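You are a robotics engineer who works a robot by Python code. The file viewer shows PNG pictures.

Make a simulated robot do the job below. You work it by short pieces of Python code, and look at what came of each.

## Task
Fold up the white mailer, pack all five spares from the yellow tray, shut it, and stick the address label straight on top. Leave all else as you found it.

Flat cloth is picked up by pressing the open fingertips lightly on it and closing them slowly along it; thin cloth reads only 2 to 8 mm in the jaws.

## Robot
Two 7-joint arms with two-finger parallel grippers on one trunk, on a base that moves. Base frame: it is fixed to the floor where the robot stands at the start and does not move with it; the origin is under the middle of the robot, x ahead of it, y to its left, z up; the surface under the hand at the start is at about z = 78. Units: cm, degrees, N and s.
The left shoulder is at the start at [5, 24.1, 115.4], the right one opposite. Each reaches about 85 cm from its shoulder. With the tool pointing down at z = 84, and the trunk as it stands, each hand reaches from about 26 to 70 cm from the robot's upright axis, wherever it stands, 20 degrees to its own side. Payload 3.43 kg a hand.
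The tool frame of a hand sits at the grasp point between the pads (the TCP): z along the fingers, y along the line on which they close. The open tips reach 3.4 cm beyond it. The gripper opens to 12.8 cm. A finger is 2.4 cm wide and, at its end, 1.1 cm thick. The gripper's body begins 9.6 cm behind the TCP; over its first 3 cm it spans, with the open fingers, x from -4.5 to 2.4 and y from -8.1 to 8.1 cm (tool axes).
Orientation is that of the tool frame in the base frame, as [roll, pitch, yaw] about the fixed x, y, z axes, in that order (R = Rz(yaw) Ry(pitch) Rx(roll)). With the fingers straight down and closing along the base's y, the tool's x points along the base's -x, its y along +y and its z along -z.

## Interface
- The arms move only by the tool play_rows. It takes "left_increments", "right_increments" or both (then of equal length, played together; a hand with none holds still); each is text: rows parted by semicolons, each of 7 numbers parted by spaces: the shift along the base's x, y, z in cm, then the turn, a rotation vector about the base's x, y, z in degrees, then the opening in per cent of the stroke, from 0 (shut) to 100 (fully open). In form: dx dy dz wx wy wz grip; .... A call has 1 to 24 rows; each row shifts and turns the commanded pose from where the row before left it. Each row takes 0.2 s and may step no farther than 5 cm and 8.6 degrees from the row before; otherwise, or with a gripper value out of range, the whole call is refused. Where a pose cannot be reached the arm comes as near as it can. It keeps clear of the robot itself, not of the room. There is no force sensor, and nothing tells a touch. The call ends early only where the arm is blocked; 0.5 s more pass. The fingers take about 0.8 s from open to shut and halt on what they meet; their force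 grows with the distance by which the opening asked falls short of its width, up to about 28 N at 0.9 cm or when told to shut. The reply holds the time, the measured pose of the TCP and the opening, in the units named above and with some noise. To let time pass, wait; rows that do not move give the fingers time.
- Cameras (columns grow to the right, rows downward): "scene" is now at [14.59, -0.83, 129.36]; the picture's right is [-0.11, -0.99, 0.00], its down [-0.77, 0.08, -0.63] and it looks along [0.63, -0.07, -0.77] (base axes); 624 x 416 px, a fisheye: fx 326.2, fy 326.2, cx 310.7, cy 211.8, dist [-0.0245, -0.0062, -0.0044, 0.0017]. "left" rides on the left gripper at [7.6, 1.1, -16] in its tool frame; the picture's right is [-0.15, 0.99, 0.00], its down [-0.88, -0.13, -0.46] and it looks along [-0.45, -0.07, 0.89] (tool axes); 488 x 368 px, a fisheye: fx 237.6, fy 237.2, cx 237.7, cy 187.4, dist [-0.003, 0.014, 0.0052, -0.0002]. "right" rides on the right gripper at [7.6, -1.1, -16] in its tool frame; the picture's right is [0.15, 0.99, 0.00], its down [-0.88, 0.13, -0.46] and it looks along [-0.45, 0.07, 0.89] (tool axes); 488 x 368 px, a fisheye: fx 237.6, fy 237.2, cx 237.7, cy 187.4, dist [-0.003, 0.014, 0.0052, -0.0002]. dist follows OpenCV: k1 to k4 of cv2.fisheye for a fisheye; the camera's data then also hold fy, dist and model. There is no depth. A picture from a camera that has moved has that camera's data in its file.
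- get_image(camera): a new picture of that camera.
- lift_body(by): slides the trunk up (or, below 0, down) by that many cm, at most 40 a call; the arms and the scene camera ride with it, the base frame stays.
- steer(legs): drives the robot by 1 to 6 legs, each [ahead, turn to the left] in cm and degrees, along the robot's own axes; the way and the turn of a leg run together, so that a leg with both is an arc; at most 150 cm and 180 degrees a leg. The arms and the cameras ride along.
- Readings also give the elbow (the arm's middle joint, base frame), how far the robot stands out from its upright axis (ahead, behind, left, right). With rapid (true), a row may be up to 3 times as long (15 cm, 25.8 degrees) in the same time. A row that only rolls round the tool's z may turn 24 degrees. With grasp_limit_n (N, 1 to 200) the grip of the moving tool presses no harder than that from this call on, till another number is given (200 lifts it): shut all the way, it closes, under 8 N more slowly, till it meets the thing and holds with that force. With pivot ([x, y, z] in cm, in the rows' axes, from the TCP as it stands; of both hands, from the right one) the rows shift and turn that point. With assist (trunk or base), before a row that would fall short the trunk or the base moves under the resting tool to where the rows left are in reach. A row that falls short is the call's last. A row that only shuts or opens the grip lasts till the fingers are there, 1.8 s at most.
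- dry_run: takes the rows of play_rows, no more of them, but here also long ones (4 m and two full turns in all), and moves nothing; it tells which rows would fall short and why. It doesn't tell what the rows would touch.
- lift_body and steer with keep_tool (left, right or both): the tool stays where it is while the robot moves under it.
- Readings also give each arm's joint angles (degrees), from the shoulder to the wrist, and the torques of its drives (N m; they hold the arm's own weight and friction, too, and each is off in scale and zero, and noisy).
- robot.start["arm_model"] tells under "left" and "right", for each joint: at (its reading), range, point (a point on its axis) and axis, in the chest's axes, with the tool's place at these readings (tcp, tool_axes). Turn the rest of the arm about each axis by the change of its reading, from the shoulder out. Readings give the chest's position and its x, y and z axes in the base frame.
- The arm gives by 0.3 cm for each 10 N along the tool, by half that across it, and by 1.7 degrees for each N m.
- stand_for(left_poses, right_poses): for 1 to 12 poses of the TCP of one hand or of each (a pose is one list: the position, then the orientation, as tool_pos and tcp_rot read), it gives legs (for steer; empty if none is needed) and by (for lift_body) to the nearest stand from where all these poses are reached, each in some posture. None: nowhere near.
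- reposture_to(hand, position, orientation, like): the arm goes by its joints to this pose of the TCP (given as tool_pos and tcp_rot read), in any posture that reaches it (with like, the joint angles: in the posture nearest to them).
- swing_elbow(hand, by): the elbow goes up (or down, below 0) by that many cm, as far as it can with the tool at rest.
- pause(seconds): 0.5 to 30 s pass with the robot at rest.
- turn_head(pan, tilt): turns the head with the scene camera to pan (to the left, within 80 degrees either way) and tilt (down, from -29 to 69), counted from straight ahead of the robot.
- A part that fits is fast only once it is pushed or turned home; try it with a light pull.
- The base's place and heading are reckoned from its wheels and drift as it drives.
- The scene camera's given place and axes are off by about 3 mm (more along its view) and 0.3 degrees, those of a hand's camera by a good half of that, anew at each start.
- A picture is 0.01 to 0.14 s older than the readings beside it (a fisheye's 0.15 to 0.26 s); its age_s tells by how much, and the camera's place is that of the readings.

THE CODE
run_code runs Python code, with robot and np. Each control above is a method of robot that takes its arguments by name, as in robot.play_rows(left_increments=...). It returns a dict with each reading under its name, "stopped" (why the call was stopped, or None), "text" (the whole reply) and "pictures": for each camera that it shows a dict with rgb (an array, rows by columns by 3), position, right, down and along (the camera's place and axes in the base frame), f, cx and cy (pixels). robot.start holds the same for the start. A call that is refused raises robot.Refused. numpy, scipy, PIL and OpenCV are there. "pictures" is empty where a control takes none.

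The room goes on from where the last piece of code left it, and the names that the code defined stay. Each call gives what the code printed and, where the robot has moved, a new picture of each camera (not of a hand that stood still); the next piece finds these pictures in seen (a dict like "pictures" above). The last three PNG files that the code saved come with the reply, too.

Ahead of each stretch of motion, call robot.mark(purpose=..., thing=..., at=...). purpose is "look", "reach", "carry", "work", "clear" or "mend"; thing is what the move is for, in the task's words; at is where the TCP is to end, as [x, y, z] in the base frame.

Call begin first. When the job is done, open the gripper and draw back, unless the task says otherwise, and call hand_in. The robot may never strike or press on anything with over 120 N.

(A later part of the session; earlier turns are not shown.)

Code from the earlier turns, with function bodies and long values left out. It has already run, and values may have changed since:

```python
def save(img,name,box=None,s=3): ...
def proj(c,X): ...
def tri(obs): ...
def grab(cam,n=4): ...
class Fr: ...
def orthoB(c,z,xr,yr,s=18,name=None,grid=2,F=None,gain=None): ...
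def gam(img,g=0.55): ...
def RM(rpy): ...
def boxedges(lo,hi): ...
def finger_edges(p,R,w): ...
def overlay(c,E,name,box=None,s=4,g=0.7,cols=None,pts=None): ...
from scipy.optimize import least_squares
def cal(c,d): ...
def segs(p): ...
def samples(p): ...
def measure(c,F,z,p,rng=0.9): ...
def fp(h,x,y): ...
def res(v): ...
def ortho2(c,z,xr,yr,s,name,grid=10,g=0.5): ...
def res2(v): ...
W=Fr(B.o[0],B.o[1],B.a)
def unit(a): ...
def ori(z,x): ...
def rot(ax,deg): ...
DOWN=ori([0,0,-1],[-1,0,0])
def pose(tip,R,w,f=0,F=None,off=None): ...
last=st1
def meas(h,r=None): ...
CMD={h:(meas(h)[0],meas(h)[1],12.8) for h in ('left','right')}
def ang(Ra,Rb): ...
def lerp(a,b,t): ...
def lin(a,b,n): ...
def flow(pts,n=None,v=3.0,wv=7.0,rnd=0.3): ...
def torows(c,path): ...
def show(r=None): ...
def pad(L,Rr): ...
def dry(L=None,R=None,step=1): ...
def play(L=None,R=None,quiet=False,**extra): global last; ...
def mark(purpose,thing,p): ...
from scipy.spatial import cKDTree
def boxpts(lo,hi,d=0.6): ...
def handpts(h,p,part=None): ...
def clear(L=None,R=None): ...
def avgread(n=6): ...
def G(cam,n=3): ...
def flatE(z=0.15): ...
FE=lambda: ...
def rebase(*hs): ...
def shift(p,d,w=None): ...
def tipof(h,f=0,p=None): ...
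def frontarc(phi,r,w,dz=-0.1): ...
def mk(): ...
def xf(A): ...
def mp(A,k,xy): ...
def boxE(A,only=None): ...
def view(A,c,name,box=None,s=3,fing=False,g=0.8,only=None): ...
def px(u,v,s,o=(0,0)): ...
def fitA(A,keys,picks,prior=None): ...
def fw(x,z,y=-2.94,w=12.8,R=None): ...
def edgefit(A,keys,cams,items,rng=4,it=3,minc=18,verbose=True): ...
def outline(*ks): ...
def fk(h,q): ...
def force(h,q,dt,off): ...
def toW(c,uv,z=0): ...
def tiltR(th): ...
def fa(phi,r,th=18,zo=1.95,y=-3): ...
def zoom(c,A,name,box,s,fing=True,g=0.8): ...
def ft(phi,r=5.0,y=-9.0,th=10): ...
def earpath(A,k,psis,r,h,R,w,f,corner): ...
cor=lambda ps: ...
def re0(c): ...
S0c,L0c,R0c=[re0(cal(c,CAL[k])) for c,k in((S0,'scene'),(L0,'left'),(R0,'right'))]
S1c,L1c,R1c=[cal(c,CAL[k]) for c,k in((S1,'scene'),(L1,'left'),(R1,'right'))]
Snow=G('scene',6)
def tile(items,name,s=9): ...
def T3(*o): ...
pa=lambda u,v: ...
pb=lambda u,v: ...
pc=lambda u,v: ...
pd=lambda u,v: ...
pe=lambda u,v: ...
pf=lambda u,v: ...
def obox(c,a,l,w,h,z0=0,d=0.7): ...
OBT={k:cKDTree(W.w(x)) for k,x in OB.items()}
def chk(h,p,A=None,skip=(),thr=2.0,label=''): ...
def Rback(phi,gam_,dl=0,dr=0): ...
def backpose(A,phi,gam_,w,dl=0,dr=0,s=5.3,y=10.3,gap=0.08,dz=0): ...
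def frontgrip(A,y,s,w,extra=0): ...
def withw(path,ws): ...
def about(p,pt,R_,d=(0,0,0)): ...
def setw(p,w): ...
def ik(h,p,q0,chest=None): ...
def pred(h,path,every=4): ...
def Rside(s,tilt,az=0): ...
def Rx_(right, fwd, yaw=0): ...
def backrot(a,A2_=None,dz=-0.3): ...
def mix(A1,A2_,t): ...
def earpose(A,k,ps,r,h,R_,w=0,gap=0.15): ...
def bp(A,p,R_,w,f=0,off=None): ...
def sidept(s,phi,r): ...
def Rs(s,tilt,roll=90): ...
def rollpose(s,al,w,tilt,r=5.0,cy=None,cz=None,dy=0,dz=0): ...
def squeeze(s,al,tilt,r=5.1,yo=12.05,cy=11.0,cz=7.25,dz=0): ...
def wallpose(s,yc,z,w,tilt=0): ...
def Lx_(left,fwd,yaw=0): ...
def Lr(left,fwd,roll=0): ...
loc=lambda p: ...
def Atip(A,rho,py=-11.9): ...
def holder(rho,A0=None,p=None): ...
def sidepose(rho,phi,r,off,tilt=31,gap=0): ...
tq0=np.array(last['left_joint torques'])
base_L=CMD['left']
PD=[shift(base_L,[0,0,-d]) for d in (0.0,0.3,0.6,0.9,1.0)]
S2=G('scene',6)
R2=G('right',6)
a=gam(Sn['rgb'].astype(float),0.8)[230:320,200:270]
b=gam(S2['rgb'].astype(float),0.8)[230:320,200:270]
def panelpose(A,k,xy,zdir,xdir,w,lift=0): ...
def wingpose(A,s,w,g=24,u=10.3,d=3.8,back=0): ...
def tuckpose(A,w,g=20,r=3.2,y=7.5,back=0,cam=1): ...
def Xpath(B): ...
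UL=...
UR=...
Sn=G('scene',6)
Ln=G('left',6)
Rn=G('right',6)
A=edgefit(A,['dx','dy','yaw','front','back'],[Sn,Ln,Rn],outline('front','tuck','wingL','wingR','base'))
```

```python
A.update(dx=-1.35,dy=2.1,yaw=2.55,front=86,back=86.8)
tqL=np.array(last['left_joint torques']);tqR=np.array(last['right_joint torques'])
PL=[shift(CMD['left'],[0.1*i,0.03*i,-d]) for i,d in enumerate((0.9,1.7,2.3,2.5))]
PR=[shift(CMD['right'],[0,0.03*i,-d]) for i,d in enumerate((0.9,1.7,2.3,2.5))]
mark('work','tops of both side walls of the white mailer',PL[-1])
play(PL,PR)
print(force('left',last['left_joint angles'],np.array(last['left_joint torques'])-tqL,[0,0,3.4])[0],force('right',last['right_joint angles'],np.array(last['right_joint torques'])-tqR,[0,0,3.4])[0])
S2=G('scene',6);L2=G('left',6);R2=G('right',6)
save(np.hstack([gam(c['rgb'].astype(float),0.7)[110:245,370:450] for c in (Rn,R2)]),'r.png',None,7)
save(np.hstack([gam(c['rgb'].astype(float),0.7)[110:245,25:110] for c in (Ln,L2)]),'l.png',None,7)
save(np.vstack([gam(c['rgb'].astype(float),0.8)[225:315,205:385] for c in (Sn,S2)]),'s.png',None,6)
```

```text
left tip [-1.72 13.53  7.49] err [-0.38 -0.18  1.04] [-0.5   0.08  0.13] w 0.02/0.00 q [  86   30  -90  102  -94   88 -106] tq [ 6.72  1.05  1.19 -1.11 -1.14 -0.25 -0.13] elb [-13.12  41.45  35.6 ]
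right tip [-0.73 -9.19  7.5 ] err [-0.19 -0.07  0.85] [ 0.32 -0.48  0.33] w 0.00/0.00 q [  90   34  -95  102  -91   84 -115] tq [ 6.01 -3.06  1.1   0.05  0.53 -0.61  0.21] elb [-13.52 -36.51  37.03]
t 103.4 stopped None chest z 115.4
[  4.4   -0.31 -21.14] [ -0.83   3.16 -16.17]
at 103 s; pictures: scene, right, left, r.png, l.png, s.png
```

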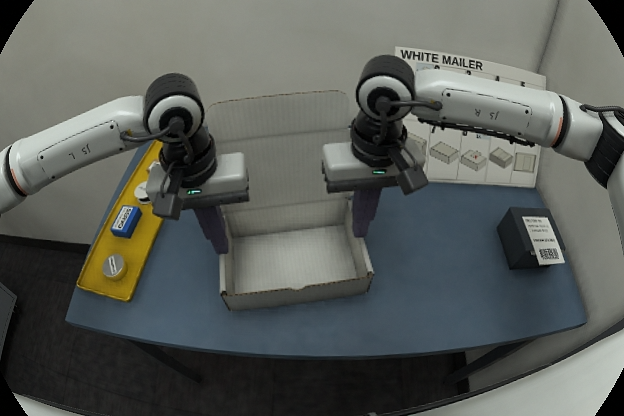

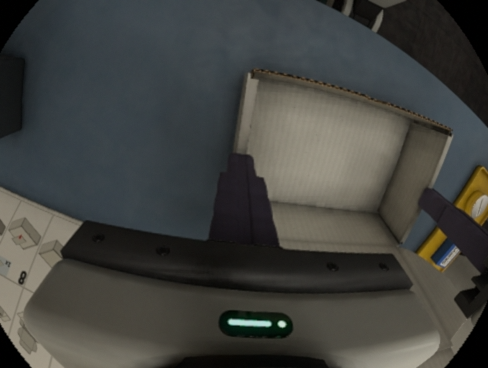

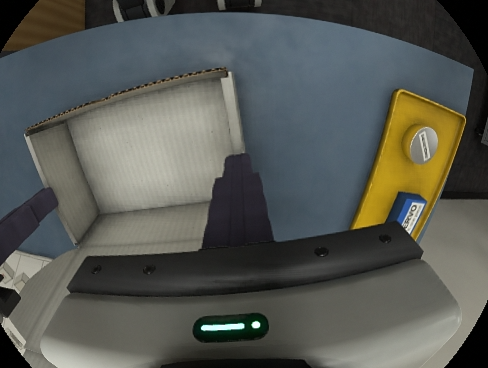

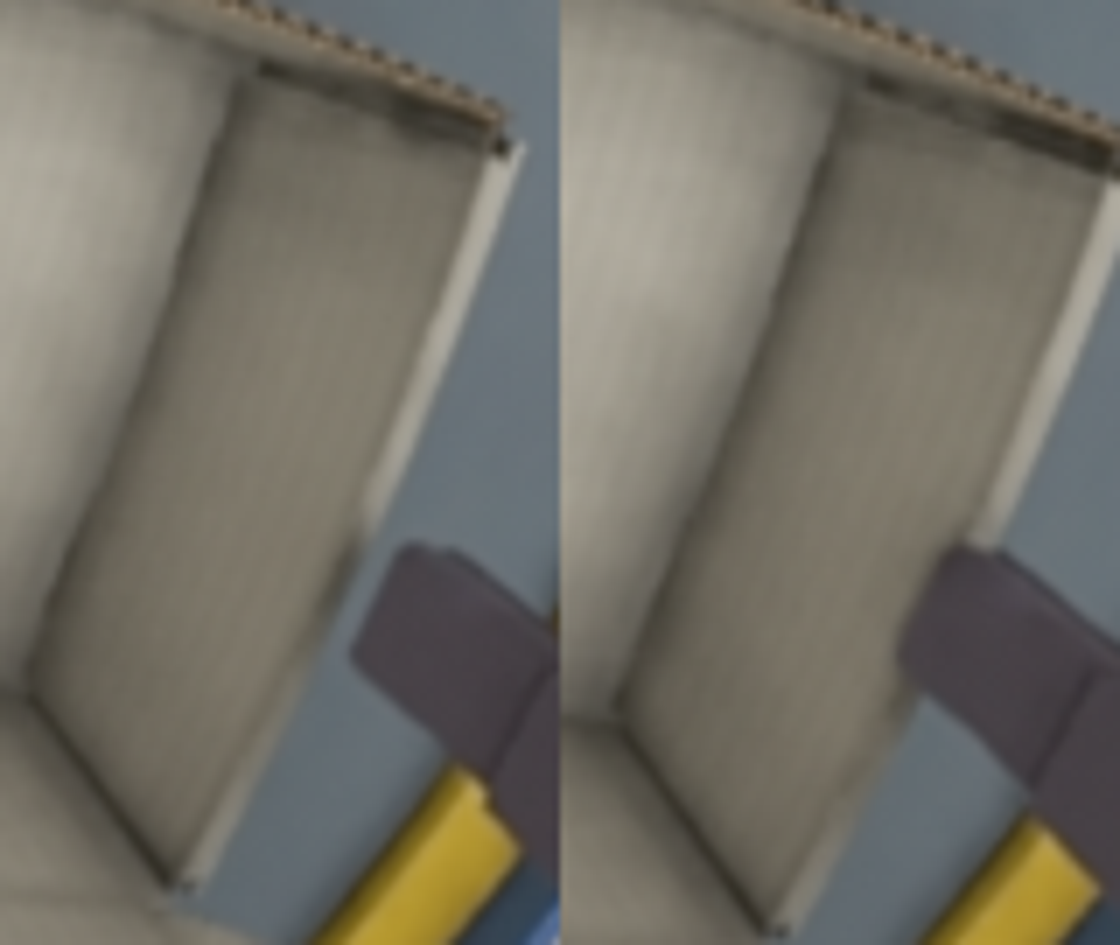

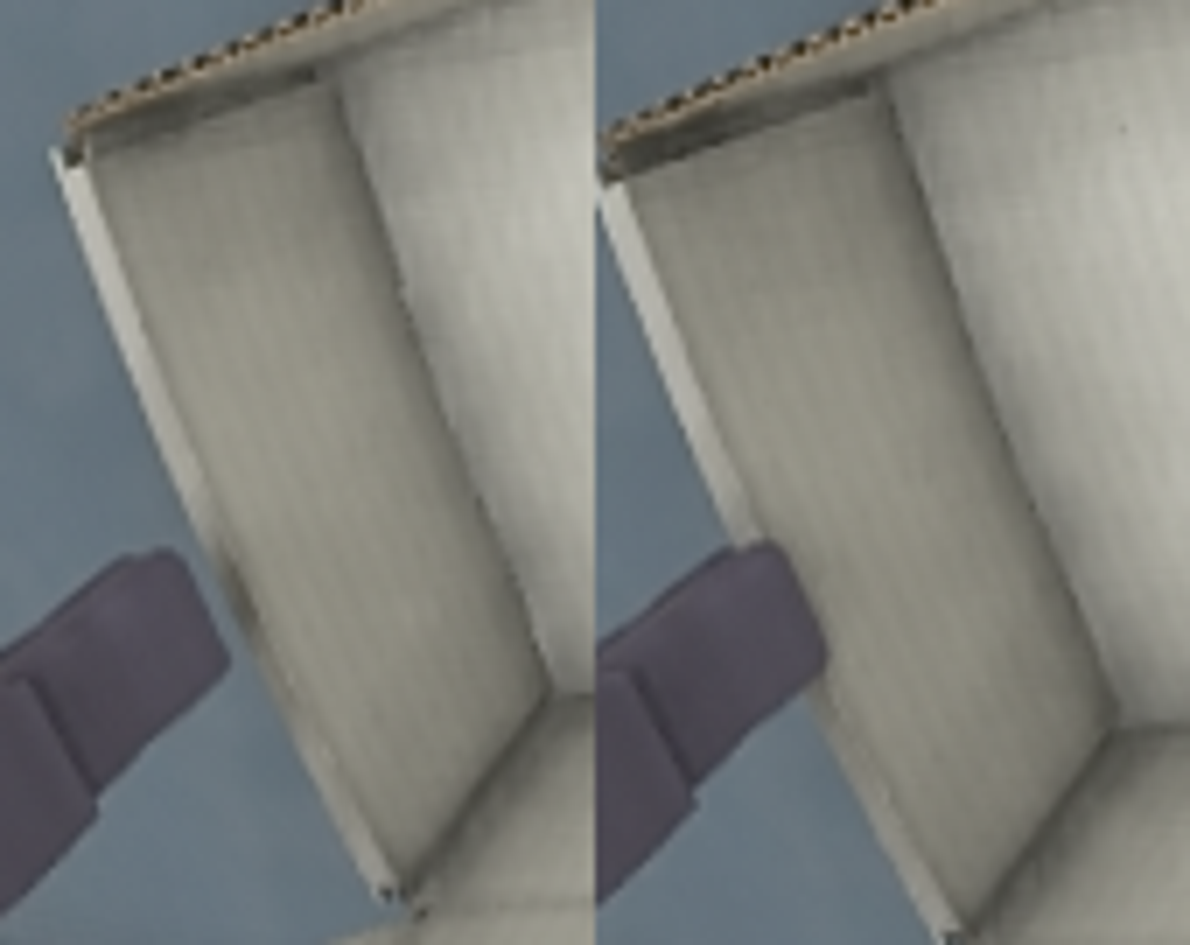

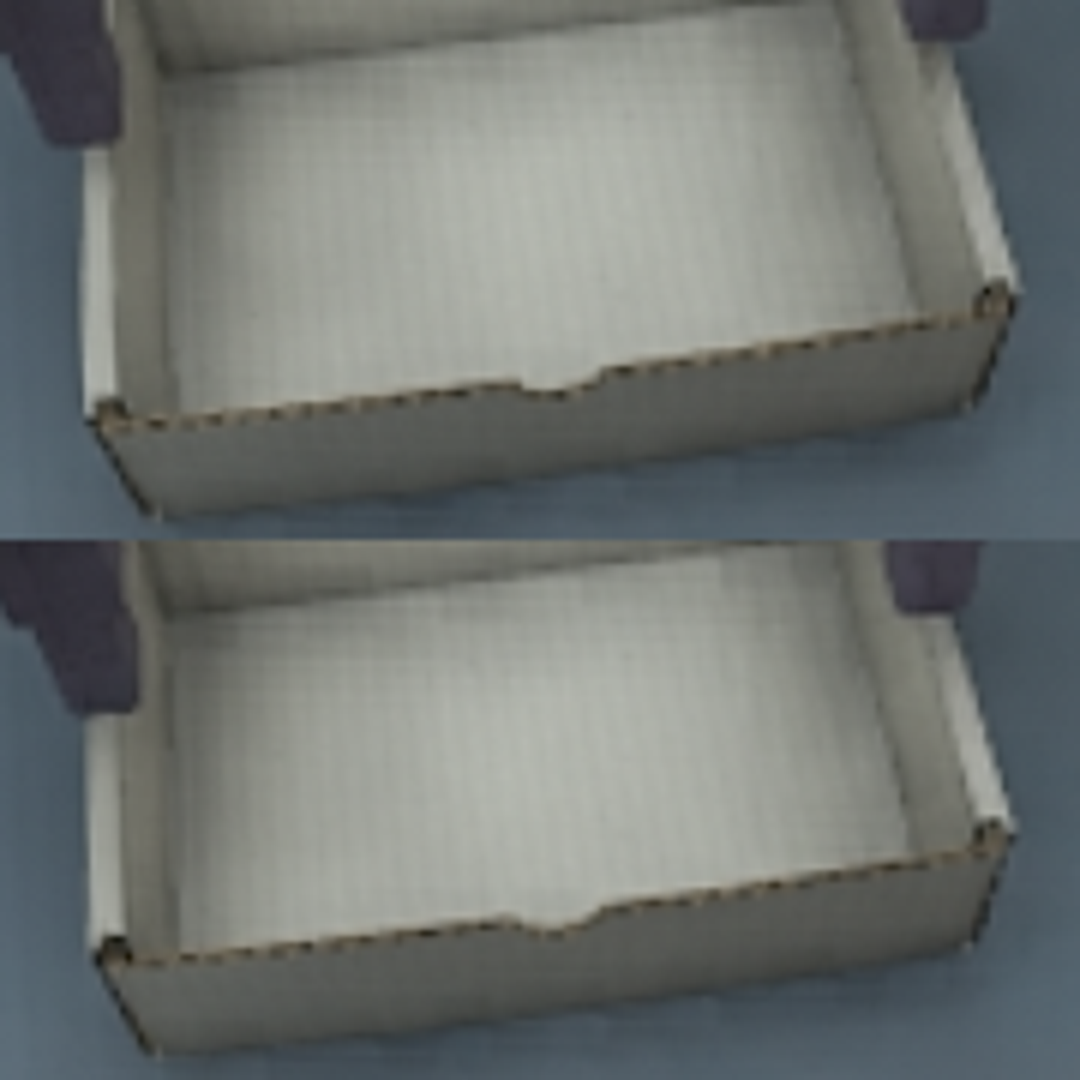

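```python
IT={'orange':[34,30,-13,4.0,5.6,2.2],'brown':[26.1,31.3,-20,4.6,8.7,2.5],'blue':[10.8,37.7,-12.5,7,4.4,2.9],'spool':[18.8,34.5,5.5,2.5],'tin':[-0.8,37.6,5.6,2.4]}
def itemE(v,z0=0.2):
    if len(v)==6:
        R_=rot('z',v[2]);c=np.array([v[0],v[1],0])
        return [(W.w(R_@a+c),W.w(R_@b+c)) for a,b in boxedges([-v[3]/2,-v[4]/2,z0],[v[3]/2,v[4]/2,v[5]])]
    E=[]
    for z in (z0,v[3]):
        P=[W.w([v[0]+v[2]/2*np.cos(a),v[1]+v[2]/2*np.sin(a),z]) for a in np.linspace(0,2*np.pi,21)];E+=list(zip(P[:-1],P[1:]))
    return E
def itemsE(ks=None): return [e for k in (ks or IT) for e in itemE(IT[k])]
for n,c in (('S0c',S0c),('L0c',L0c),('R0c',R0c),('S1c',S1c),('L1c',L1c),('R1c',R1c),('Snow',Snow)):
    print(n,np.round(W.l(c['position']),1),np.round(proj(c,W.w([[34,30,2],[26,31,2],[-0.8,37.6,2]])),0).tolist())
def around(c,P,m):
    uv=proj(c,W.w(P));lo=np.floor(uv.min(0)-m).astype(int);hi=np.ceil(uv.max(0)+m).astype(int);return (lo[0],lo[1],hi[0],hi[1])
P=[[37,26,2],[37,35,2],[15,30,0],[15,39,2]]
overlay(S0c,itemsE(),'a.png',around(S0c,P,8),12);overlay(S1c,itemsE(),'b.png',around(S1c,P,8),12);overlay(Snow,itemsE(),'c.png',around(Snow,P,8),12)
```

```text
S0c [-40.9  -1.2  51.2] [[86.0, 171.0], [81.0, 191.0], [57.0, 288.0]]
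L0c [-18.1  -0.5  46.3] [[418.0, 216.0], [420.0, 193.0], [425.0, 87.0]]
R0c [-32.  -25.7  40. ] [[436.0, 277.0], [445.0, 260.0], [484.0, 183.0]]
S1c [-30.7   2.1  51.2] [[174.0, 146.0], [164.0, 167.0], [113.0, 266.0]]
L1c [-9.6 10.3 46.4] [[335.0, 247.0], [341.0, 222.0], [374.0, 110.0]]
R1c [-14.1 -18.1  40.1] [[373.0, 291.0], [389.0, 273.0], [450.0, 194.0]]
Snow [-30.8   2.1  51.3] [[175.0, 146.0], [165.0, 168.0], [114.0, 266.0]]
at 103 s; pictures: a.png, b.png, c.png
```

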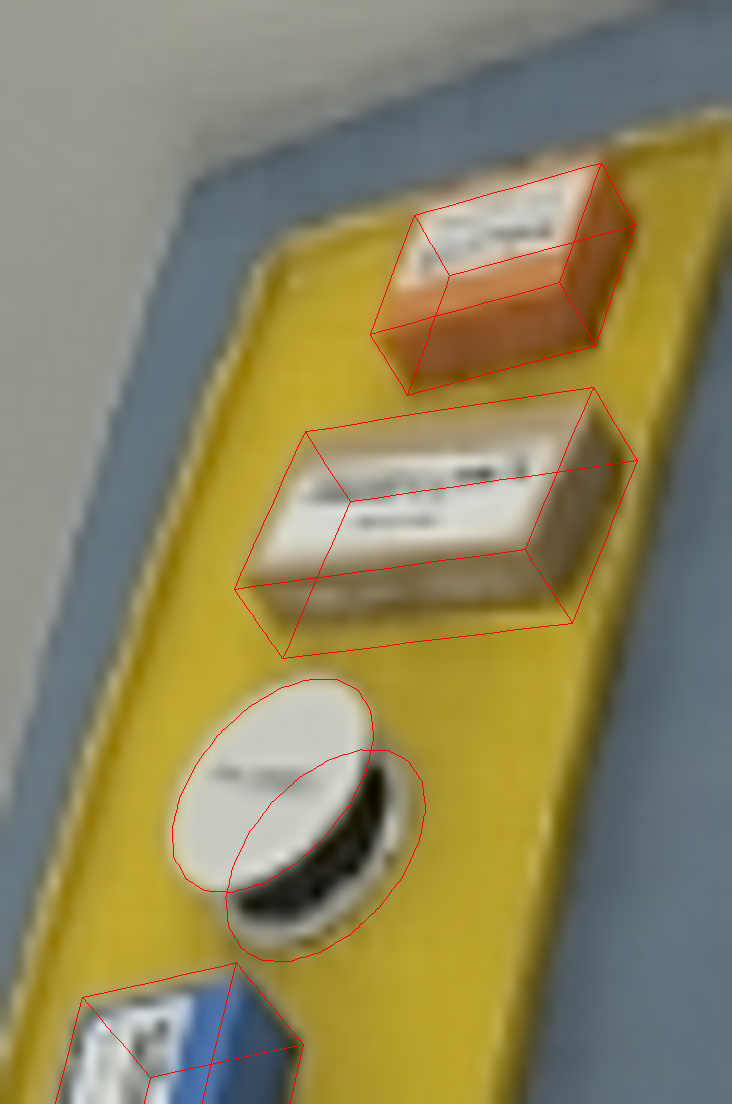

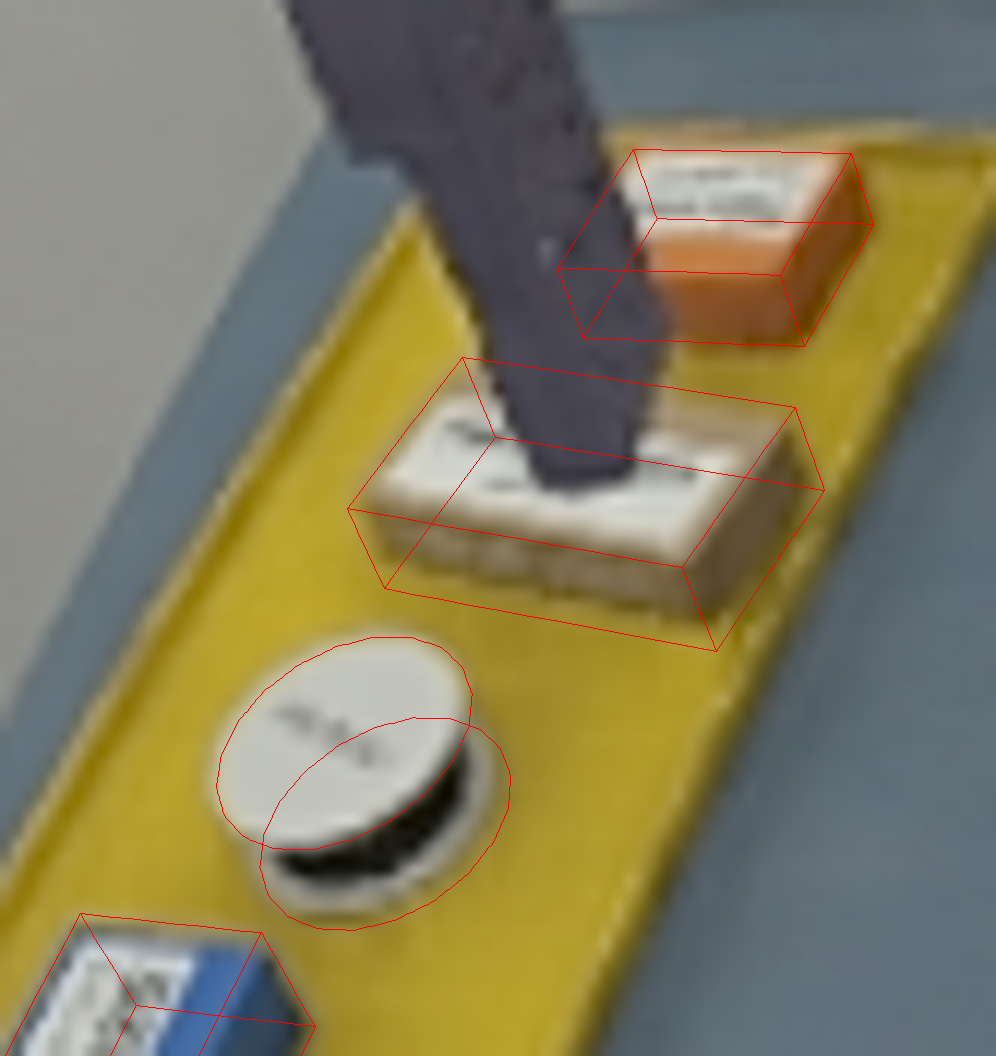

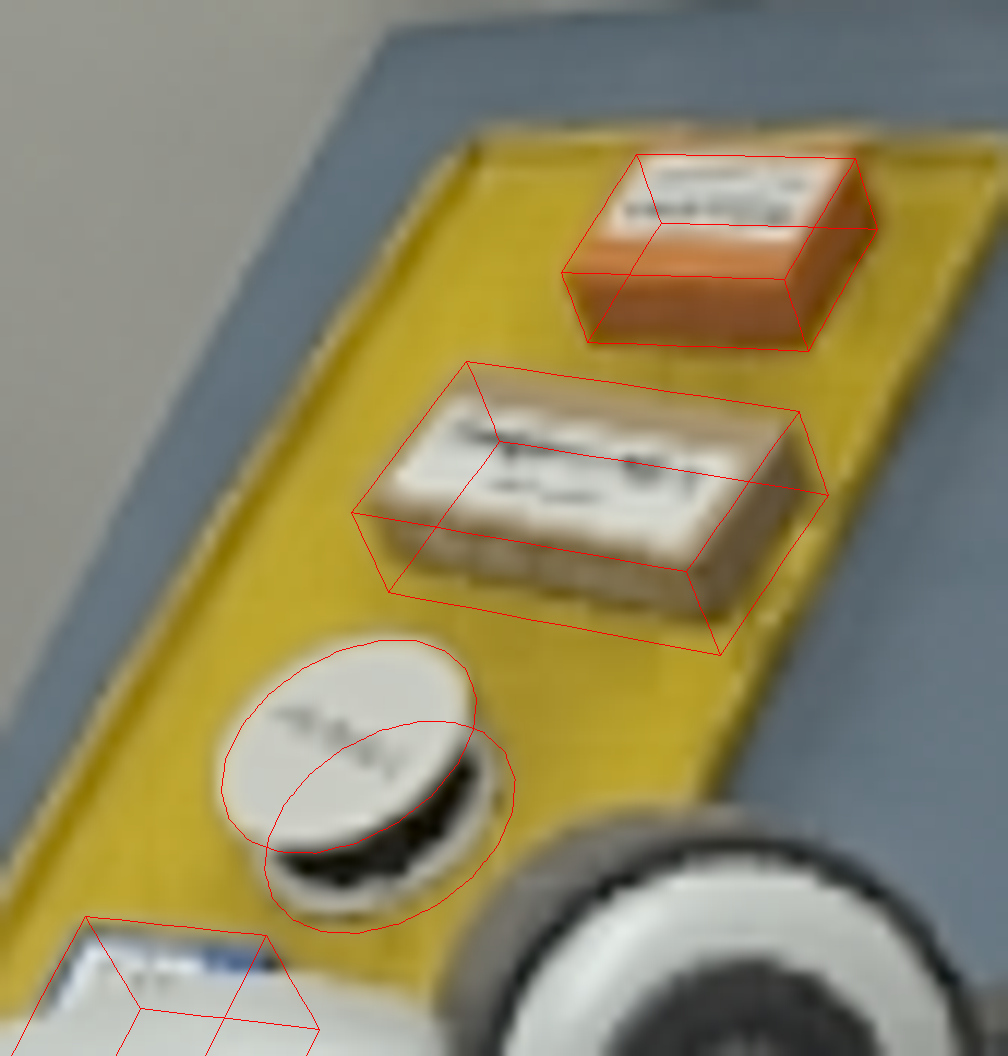

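```python
P=[[38,24,2],[38,37,2],[-5,33,0],[-5,43,2]]
overlay(L0c,itemsE(),'a.png',around(L0c,P,6),7);overlay(L1c,itemsE(),'b.png',around(L1c,P,6),7)
tile([(L1c,(315,185,375,262))],'c.png',13)
```

```text
at 103 s; pictures: a.png, b.png, c.png
```

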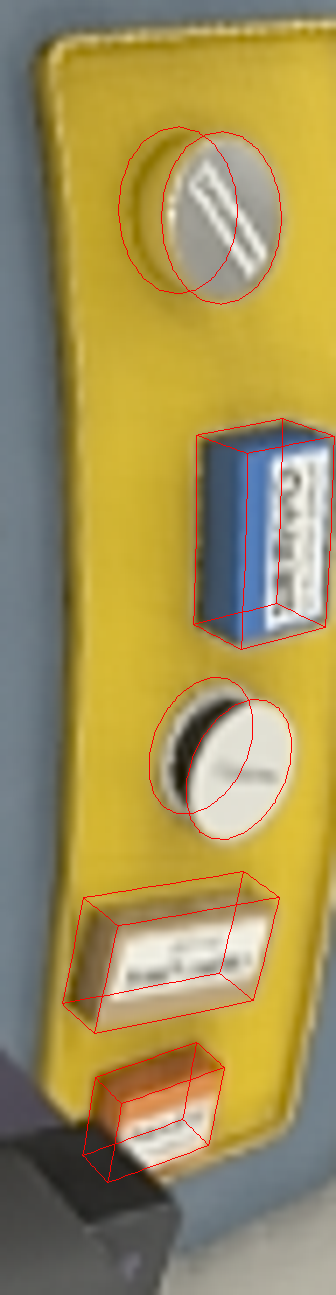

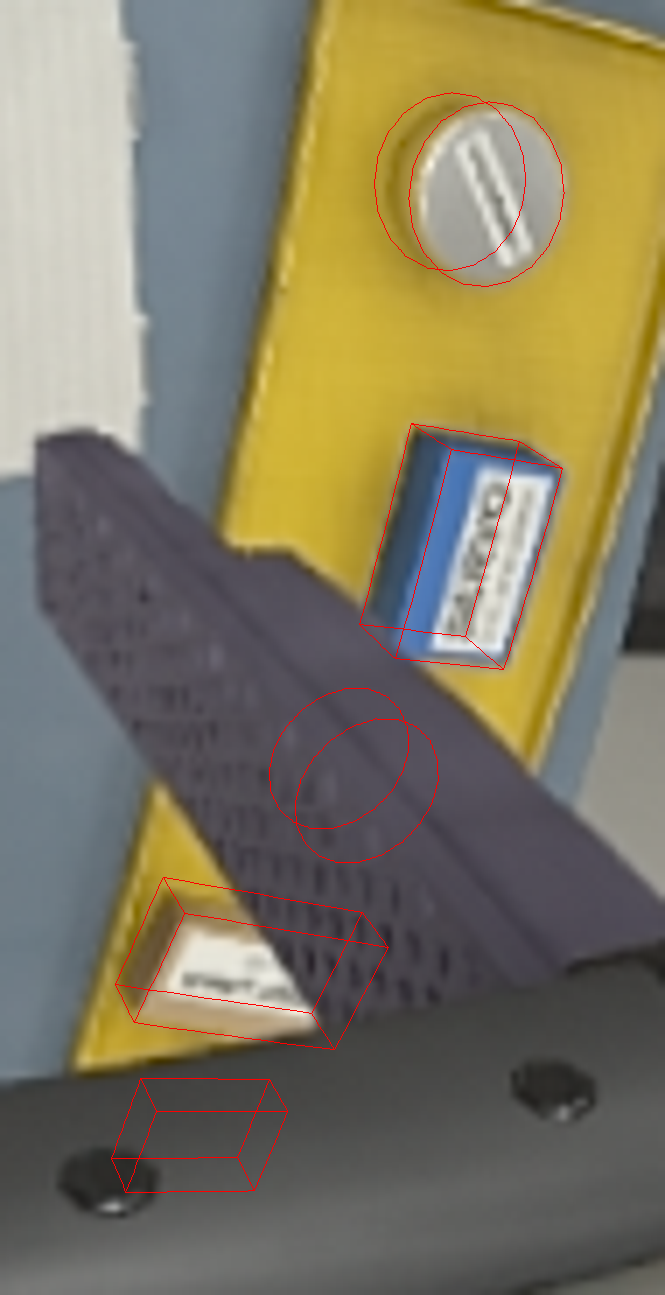

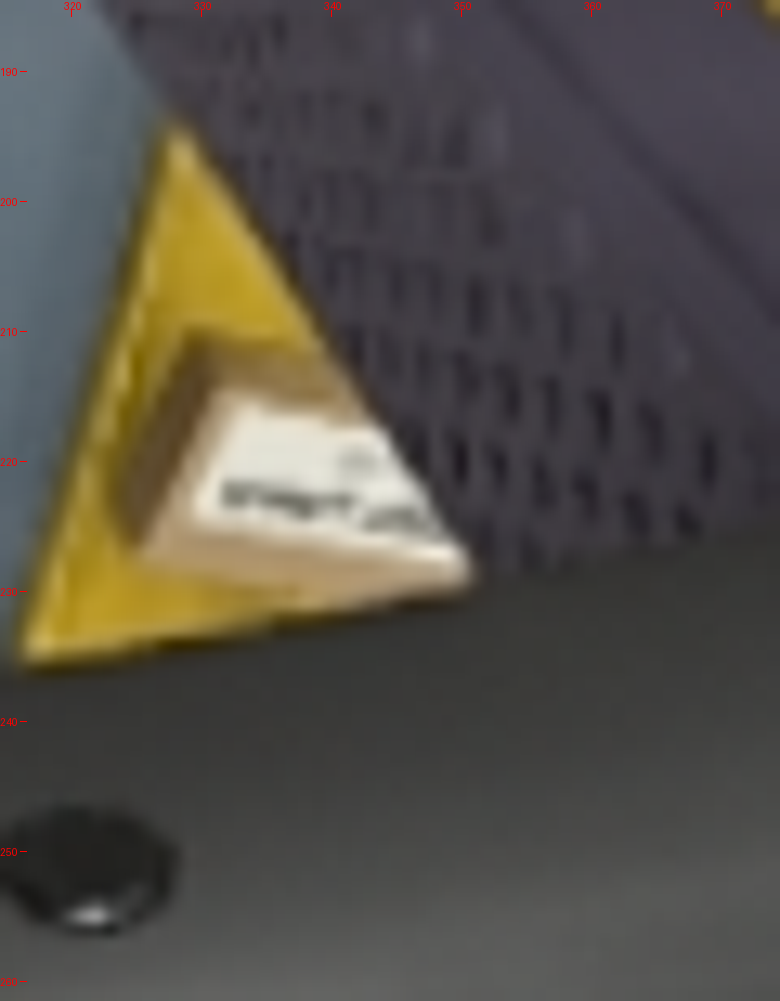

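```python
IT['orange']=[34.3,30,-13,4.6,5.5,2.3];IT['brown']=[26.3,31.4,-20,4.4,8.4,2.4]
def Rt(tilt,yaw): return rot('z',yaw)@rot('y',-tilt)@DOWN
print(np.round(Rt(40,0),2))
def gp(x,y,z,tilt,yaw,w,back=0):
    R_=Rt(tilt,yaw);return pose(np.array([x,y,z])-back*R_[:,2],R_,w)
for tl in (34,37,40,43):
    g=gp(34.6,29.9,1.5,tl,-13,8)
    r=robot.dry_run(left_increments=torows(CMD['left'],[gp(0,28,12,15,-5,4),gp(34.6,29.9,1.5,tl,-13,8,8),g]));print(tl,r['text'][:200])
    pred('left',lin(CMD['left'],g,8),20)
for tl in (15,20,25,30):
    g=gp(26.5,31.4,1.5,tl,-20,10)
    r=robot.dry_run(left_increments=torows(CMD['left'],[gp(0,28,12,15,-5,4),g]));print('brown',tl,r['text'][:120])
for tl in (0,6,12):
    g=gp(18.8,34.5,1.0,tl,-5,8)
    r=robot.dry_run(left_increments=torows(CMD['left'],[gp(0,28,12,15,-5,4),g]));print('spool',tl,r['text'][:120])
```

```text
[[-0.77  0.    0.64]
 [ 0.    1.    0.  ]
 [-0.64  0.   -0.77]]
34 left hand would fall short: row 3 (row 3: joint 7 at its end (1 is at the shoulder); short by 7.0 cm and 0.0 degrees; the last pose is in reach with the trunk moved by -5.0 cm; with assist the robot l
left 0 [  84   32  -91   96  -99   84 -115] elbow [-13.6  42.1  34.7] 0.00
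left 7 [  77   -2  -77  -15  -79   46 -216] elbow [-10.9  31.5  30.4] 0.04
37 left hand would fall short: row 3 (row 3: joint 7 at its end (1 is at the shoulder); short by 5.1 cm and 0.0 degrees; another posture of the arm reaches the last pose; with assist the robot looks for 
left 0 [  84   32  -91   96  -99   84 -114] elbow [-13.7  42.2  34.7] 0.00
left 7 [  75   12  -80   13  -89   42 -198] elbow [-10.7  29.1  30.3] 0.02
40 left hand would fall short: row 3 (row 3: joint 7 at its end (1 is at the shoulder); short by 3.5 cm and 0.0 degrees; another posture of the arm reaches the last pose; with assist the robot looks for 
left 0 [  84   32  -91   97  -99   84 -114] elbow [-13.7  42.3  34.7] 0.00
left 7 [  74   15  -79   19  -92   38 -195] elbow [-11.6  33.6  29.2] 0.00
43 left hand would fall short: row 3 (row 3: joint 7 at its end (1 is at the shoulder); short by 2.2 cm and 0.0 degrees; another posture of the arm reaches the last pose; with assist the robot looks for 
left 0 [  84   32  -91   97 -100   84 -114] elbow [-13.8  42.3  34.7] 0.00
left 7 [  72   20  -81   29  -94   34 -188] elbow [-12.4  36.3  28.5] 0.00
brown 15 left hand would fall short: row 2 (row 2: joint 7 at its end (1 is at the shoulder); short by 5.7 cm and 3.0 degrees; th
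brown 20 left hand would fall short: row 2 (row 2: joint 7 at its end (1 is at the shoulder); short by 4.6 cm and 3.0 degrees; an
brown 25 left hand would fall short: row 2 (row 2: joint 7 at its end (1 is at the shoulder); short by 3.4 cm and 2.0 degrees; an
brown 30 left hand would fall short: row 2 (row 2: joint 7 at its end (1 is at the shoulder); short by 2.2 cm and 2.0 degrees; an
spool 0 left hand would fall short: row 2 (row 2: joint 7 at its end (1 is at the shoulder); short by 0.9 cm and 1.0 degrees; an
spool 6 every row is in reach
spool 12 every row is in reach
at 103 s; pictures: scene
```

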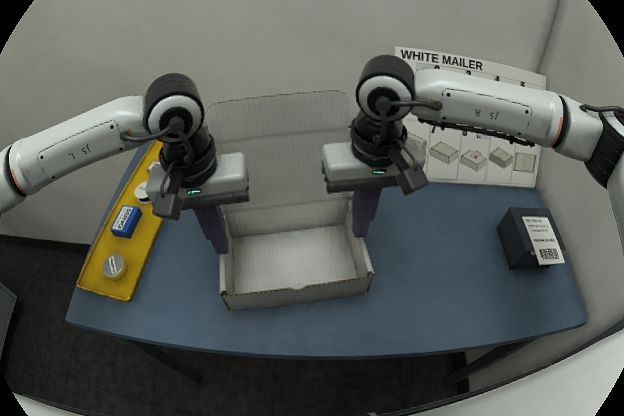

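```python
def Ra(tilt,yaw): return rot('z',yaw)@rot('y',-tilt)@DOWN@rot('z',180)
def gp(x,y,z,tilt,yaw,w,back=0,up=0):
    R_=Ra(tilt,yaw);return pose(np.array([x,y,z+up])-back*R_[:,2],R_,w)
def gb(x,y,z,tilt,w,yaw=0,back=0):
    R_=Ra(tilt,yaw);return bp(A,np.array([x,y,z])-back*R_[:,2],R_,w)
def itempts(v):
    if len(v)==6: return W.w(obox(v[:2],v[2],v[3],v[4],v[5],0.2,0.5))
    a=np.linspace(0,2*np.pi,36);return W.w(np.array([[v[0]+r*np.cos(t),v[1]+r*np.sin(t),z] for t in a for r,z in [(v[2]/2,z) for z in np.linspace(0.2,v[3],6)]+[(r,v[3]) for r in np.linspace(0,v[2]/2,6)]]))
for k in IT: OBT[k]=cKDTree(itempts(IT[k]))
PRE=gp(34.6,29.9,1.5,40,-13,8.5,back=3.5,up=3.5)
V1=pose([-1.6,16,10.5],rot('z',8)@Rt(2,2.5),0);V2=pose([1,26,11],rot('y',-10)@rot('z',60)@DOWN,2);V3=pose([14,31,10.5],rot('y',-24)@rot('z',115)@DOWN,6)
Lp=[shift(CMD['left'],[0,0,1.6])]+flow([shift(CMD['left'],[0,0,1.6]),V1,V2,V3,PRE],n=23,rnd=0.45)
print([round(float(ang(a[1],b[1])),1) for a,b in zip([CMD['left']]+Lp[:-1],Lp)])
for p in Lp[1::2]: chk('left',p,A,thr=4,label=str(np.round(tipof('left',0,p),1)))
pred('left',Lp+lin(PRE,gp(34.6,29.9,1.5,40,-13,8.5),3))
for tl in (36,40,43):
    r=robot.dry_run(left_increments=torows(CMD['left'],[V1,V2,V3,PRE,gp(34.6,29.9,1.5,tl,-13,8.5)]));print(tl,r['text'][:260])
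for nm,g in (('orange',gb(4.7,-5.5,1.4,40,6.3)),('brown',gb(4.7,3.6,1.3,30,9.2)),('spool',gb(-2.6,-5.8,0.9,14,6.2)),('blue',gb(-2.4,0.8,1.0,14,5))):
    chk('left',g,A,thr=3,label=nm)
    r=robot.dry_run(left_increments=torows(CMD['left'],[V1,V2,V3,PRE,gp(2,28,11,35,-5,5),g]));print(r['text'][:200])
```

```text
[0.0, 4.3, 7.8, 7.8, 7.8, 7.8, 7.8, 7.8, 7.7, 7.7, 7.8, 7.8, 7.8, 7.7, 7.7, 7.6, 7.6, 7.7, 7.7, 7.8, 7.8, 7.8, 7.8, 3.5]
[-1.5 14.9  9.3] f: spL 2.0 outL 2.0 inL 2.1 beL 2.7 feL 3.0 | b: lid 3.7 tuck 3.7 wingL 4.0
[-1.  18.3 10.6] f:  | b: tuck 2.4 lid 2.9 wingL 3.2
[-0.2 21.4 10.8] f:  | b: 
[ 1.1 24.2 10.9] f:  | b: 
[ 3.3 26.4 10.9] f:  | b: 
[ 6.5 28.  10.8] f:  | b: 
[10.1 29.3 10.6] f:  | b: 
[14.2 30.2 10.3] f:  | b: 
[18.6 30.6  9.7] f:  | b: 
[23.6 30.6  9. ] f:  | b: 
[28.7 30.5  8.2] f:  | b: 
[32.4 30.4  7.7] f:  | b: 
left 0 [  86   30  -90  101  -93   89 -107] elbow [-13.2  41.4  35.6] 0.00
left 4 [ 88  42 -88 109 -95  89 -84] elbow [-16.7  46.9  36.8] 0.00
left 8 [ 87  51 -87 110 -99  85 -61] elbow [-20.1  50.5  36.5] 0.00
left 12 [  85   53  -85  103 -105   79  -39] elbow [-20.9  51.1  35.7] 0.00
left 16 [  81   49  -82   90 -110   70  -17] elbow [-19.4  49.6  34.2] 0.00
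left 20 [  76   39  -78   67 -110   56   -2] elbow [-16.3  45.5  31.8] 0.00
left 24 [  73   26  -73   41 -107   45    1] elbow [-13.2  39.3  29.7] 0.00
left 26 [  72   15  -69   19 -101   40  -15] elbow [-11.7  33.5  28.7] 0.00
36 left hand would fall short: row 5 (row 5: the arm is stretched; short by 0.4 cm and 0.0 degrees; the last pose is in reach with the trunk moved by -5.0 cm; with assist the robot looks for a place from which the rows are in reach)
40 every row is in reach
43 every row is in reach
orange f: base 0.6 table 0.7 inR 0.8 spR 0.8 beR 1.2 feR 1.2 outR 1.5 back 2.1 | b: spR 1.2 outR 1.3 inR 1.3 feR 1.4 front 1.6
every row is in reach
brown f: base 0.7 table 0.8 inL 1.3 spL 1.3 beL 1.6 outL 2.0 back 2.0 feL 2.0 | b: 
every row is in reach
spool f: inR 0.6 spR 0.6 base 0.6 table 0.7 feR 0.9 outR 1.3 beR 2.3 front 2.6 | b: 
every row is in reach
blue f: base 0.7 table 0.8 front 2.8 | b: 
every row is in reach
at 103 s; pictures: scene
```

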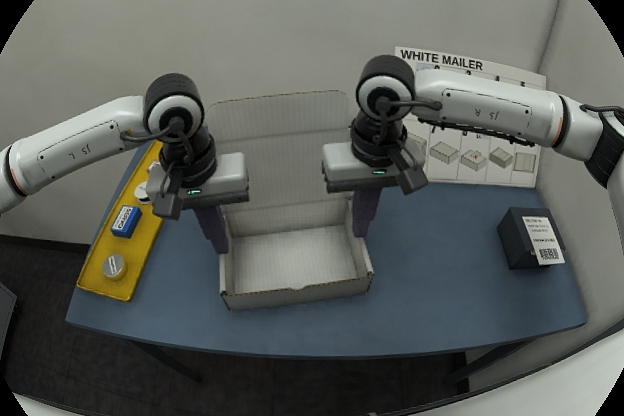

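```python
RW=pose([-2,-25,14],rot('x',6)@Rx_(0,0,75),0)
Rp=[shift(CMD['right'],[0,0,1.6])]+flow([shift(CMD['right'],[0,0,1.6]),shift(CMD['right'],[0,-3,5]),RW],n=9,rnd=0.45)
pred('right',Rp,20);chk('right',RW,A,thr=6);clear([gb(4.7,-5.5,1.4,40,6.3),gb(-2.6,-5.8,0.9,14,6.2),gb(-2.6,-5.8,10,14,6.2)],[RW])
mark('reach','orange spare in the yellow tray',PRE)
play(Lp,Rp)
Sn=G('scene');Ln=G('left',6)
overlay(Ln,itemsE(),'l.png',(110,20,380,260),4)
A=edgefit(A,['dx','dy','yaw','front','back'],[Sn],outline('front','tuck','wingL','wingR'))
view(A,Sn,'s.png',(150,70,420,330),4)
```

```text
right 0 [  91   33  -95  101  -90   86 -115] elbow [-13.7 -36.1  37.6] 0.00
right 9 [  95   63  -91  107  -82   89 -120] elbow [-24.8 -47.4  38.9] 0.00
 f:  | b: 
hand-hand [12.7 10.9  8.8] body over table L 8.5 R 25.7
left tip [32.23 30.43  7.9 ] err [-0.19 -0.    0.21] [ 0.2  -0.15  0.47] w 8.49/8.50 q [  74   30  -73   50 -111   48    7] tq [18.51  1.06  5.05  1.77 -0.13 -0.56 -0.01] elb [-13.67  41.48  30.33]
right tip [ -2.33 -25.12  14.04] err [-0.32 -0.12  0.04] [0.07 0.24 0.2 ] w 0.00/0.00 q [  96   64  -91  108  -82   89 -120] tq [10.37 -1.93  4.81 -1.07  0.26 -0.05  0.2 ] elb [-24.91 -47.6   39.24]
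t 109.4 stopped None chest z 115.56
{'dx': -1.68, 'yaw': 2.69, 'dy': 1.97, 'dz': 0, 'front': 88.57, 'ry': 0, 'feL': 90, 'feR': 90, 'back': 86.08, 'rx': 0, 'lid': 0, 'beL': 90, 'beR': 90, 'outR': 90, 'spR': 90, 'inR': 90, 'outL': 90, 'spL': 90, 'inL': 90} 37 med res 0.20
at 109 s; pictures: scene, right, left, l.png, s.png
```

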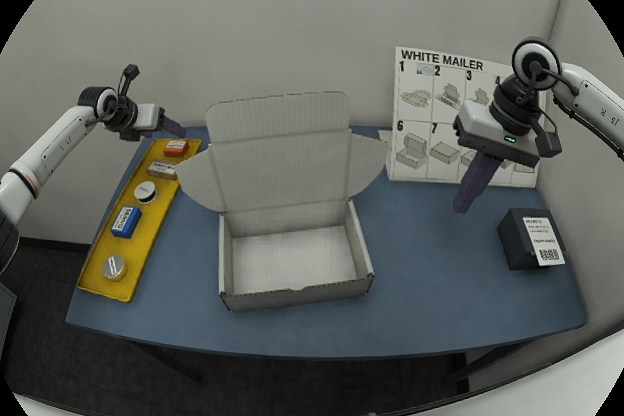

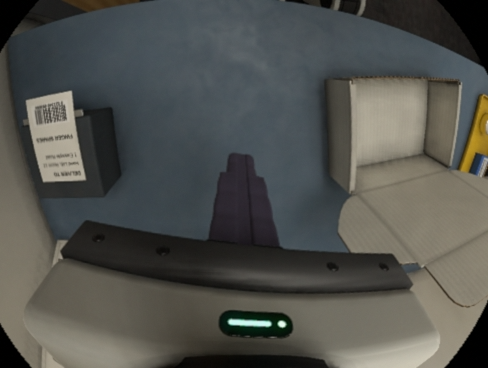

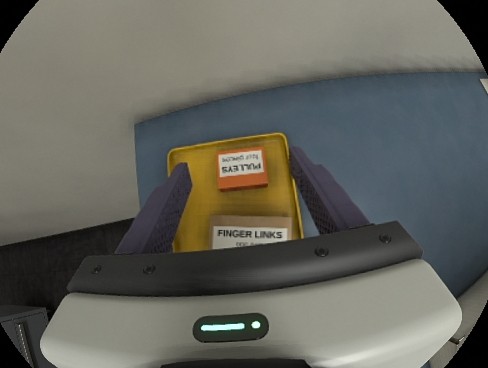

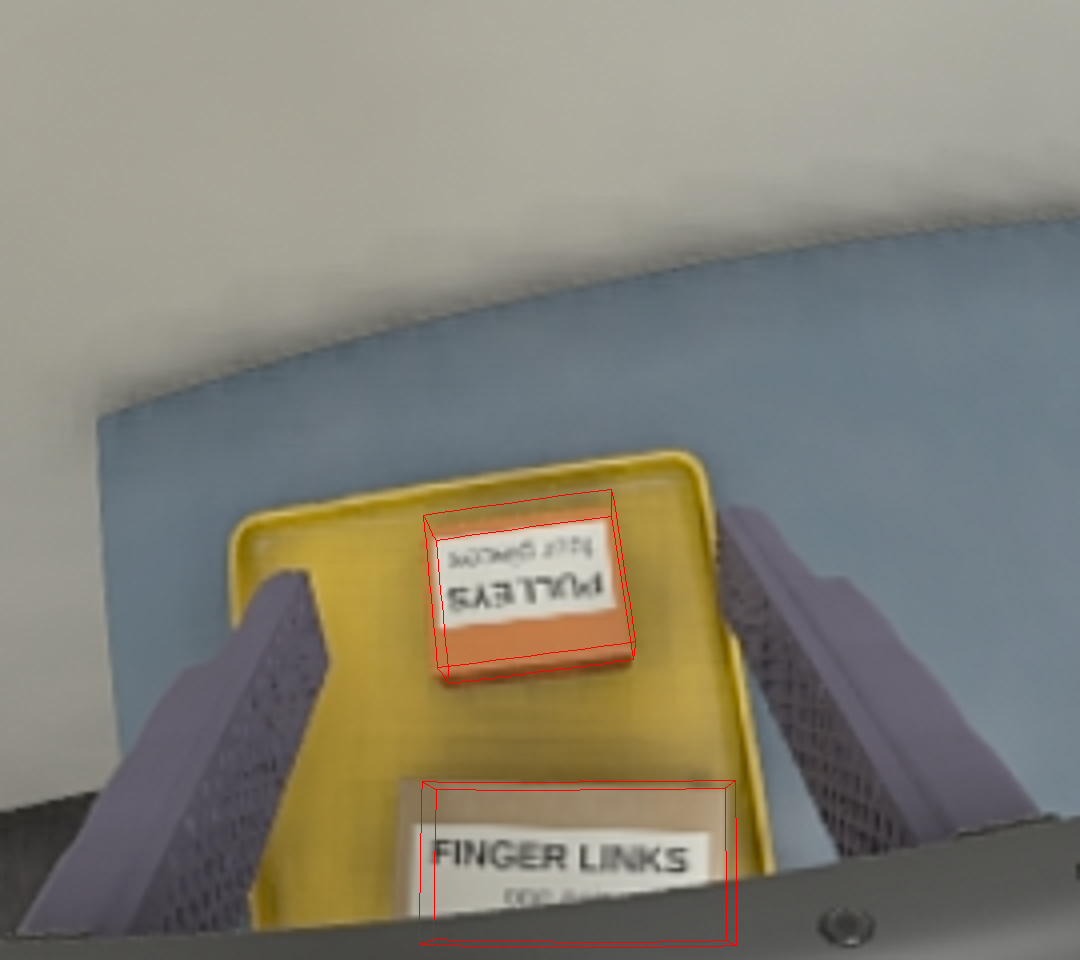

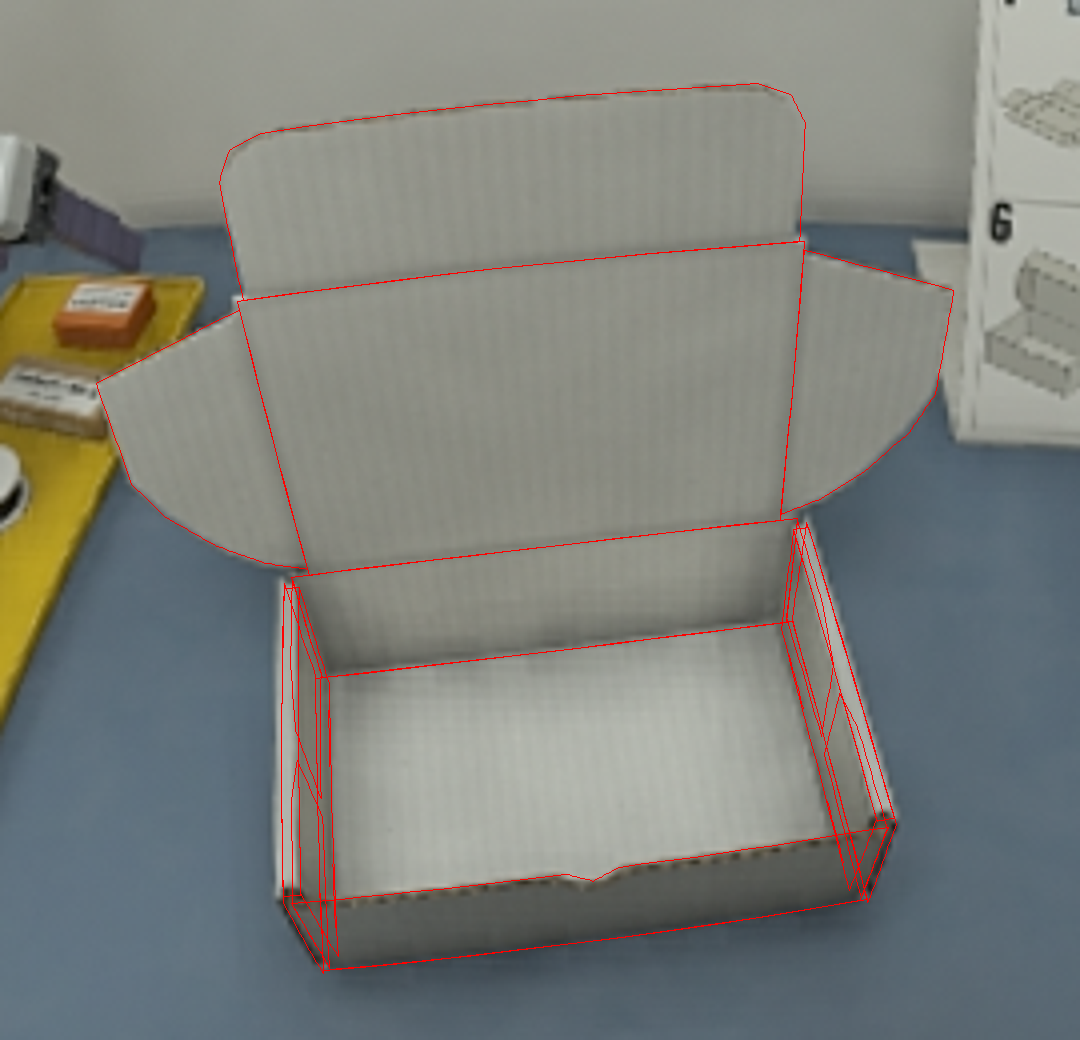

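```python
P=[[37,26,2],[37,35,2],[15,30,0],[15,39,2]];oS=around(Snow,P,8);oL=(110,20)
def fitbox(v0,picks,z0=None):
    def cor_(v,sx,sy,top): return rot('z',v[2])@[sx*v[3]/2,sy*v[4]/2,v[5] if top else v[6]]+[v[0],v[1],0]
    def f(v): return np.r_[np.concatenate([proj(c,W.w(cor_(v,*k)))-uv for c,k,uv in picks]),(v[6]-(z0 or 0.4))*(20 if z0 else 0.3)]
    s=least_squares(f,list(v0)+[0.3]);print(np.round(s.x,2),np.round(np.hypot(*s.fun[:-1].reshape(-1,2).T),1));return s.x
o=fitbox(IT['orange'],[(Ln,(1,1,1),px(424,535,4,oL)),(Ln,(1,-1,1),px(611,507,4,oL)),(Ln,(-1,-1,1),px(634,642,4,oL)),(Ln,(-1,1,1),px(437,669,4,oL)),(Ln,(-1,1,0),px(447,682,4,oL)),(Ln,(-1,-1,0),px(632,657,4,oL)),
 (Snow,(-1,1,1),px(565,268,12,oS)),(Snow,(-1,-1,1),px(783,277,12,oS)),(Snow,(1,-1,1),px(868,140,12,oS)),(Snow,(1,1,1),px(645,138,12,oS)),(Snow,(-1,1,0),px(590,340,12,oS)),(Snow,(-1,-1,0),px(805,346,12,oS))])
b=fitbox(IT['brown'],[(Ln,(1,1,1),px(400,778,4,oL)),(Ln,(1,-1,1),px(720,780,4,oL)),
 (Snow,(-1,1,1),px(356,505,12,oS)),(Snow,(-1,-1,1),px(684,562,12,oS)),(Snow,(1,-1,1),px(794,418,12,oS)),(Snow,(1,1,1),px(462,368,12,oS)),(Snow,(-1,1,0),px(385,568,12,oS)),(Snow,(-1,-1,0),px(712,622,12,oS))])
for uv in ((706,480),(738,670),(768,860),(235,560),(253,900),(470,488)): print(uv,np.round(toW(Ln,px(*uv,4,oL),1.3),1))
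```

```text
[ 34.1   30.08 -12.69   4.08   5.5    2.22   0.28] [0.7 0.6 0.3 0.3 0.4 0.2 0.5 0.3 1.8 1.3 0.4 0.2]
[ 26.78  31.78 -20.32   4.04   8.76   1.92   0.13] [0.3 0.5 0.2 0.2 0.9 0.6 0.4 0.4]
(706, 480) [35.6 23.9  1.3]
(738, 670) [29.9 25.3  1.3]
(768, 860) [24.6 26.5  1.3]
(235, 560) [38.5 38.3  1.3]
(253, 900) [28.3 40.6  1.3]
(470, 488) [37.9 30.6  1.3]
at 109 s; pictures: none, as the robot has not moved
```

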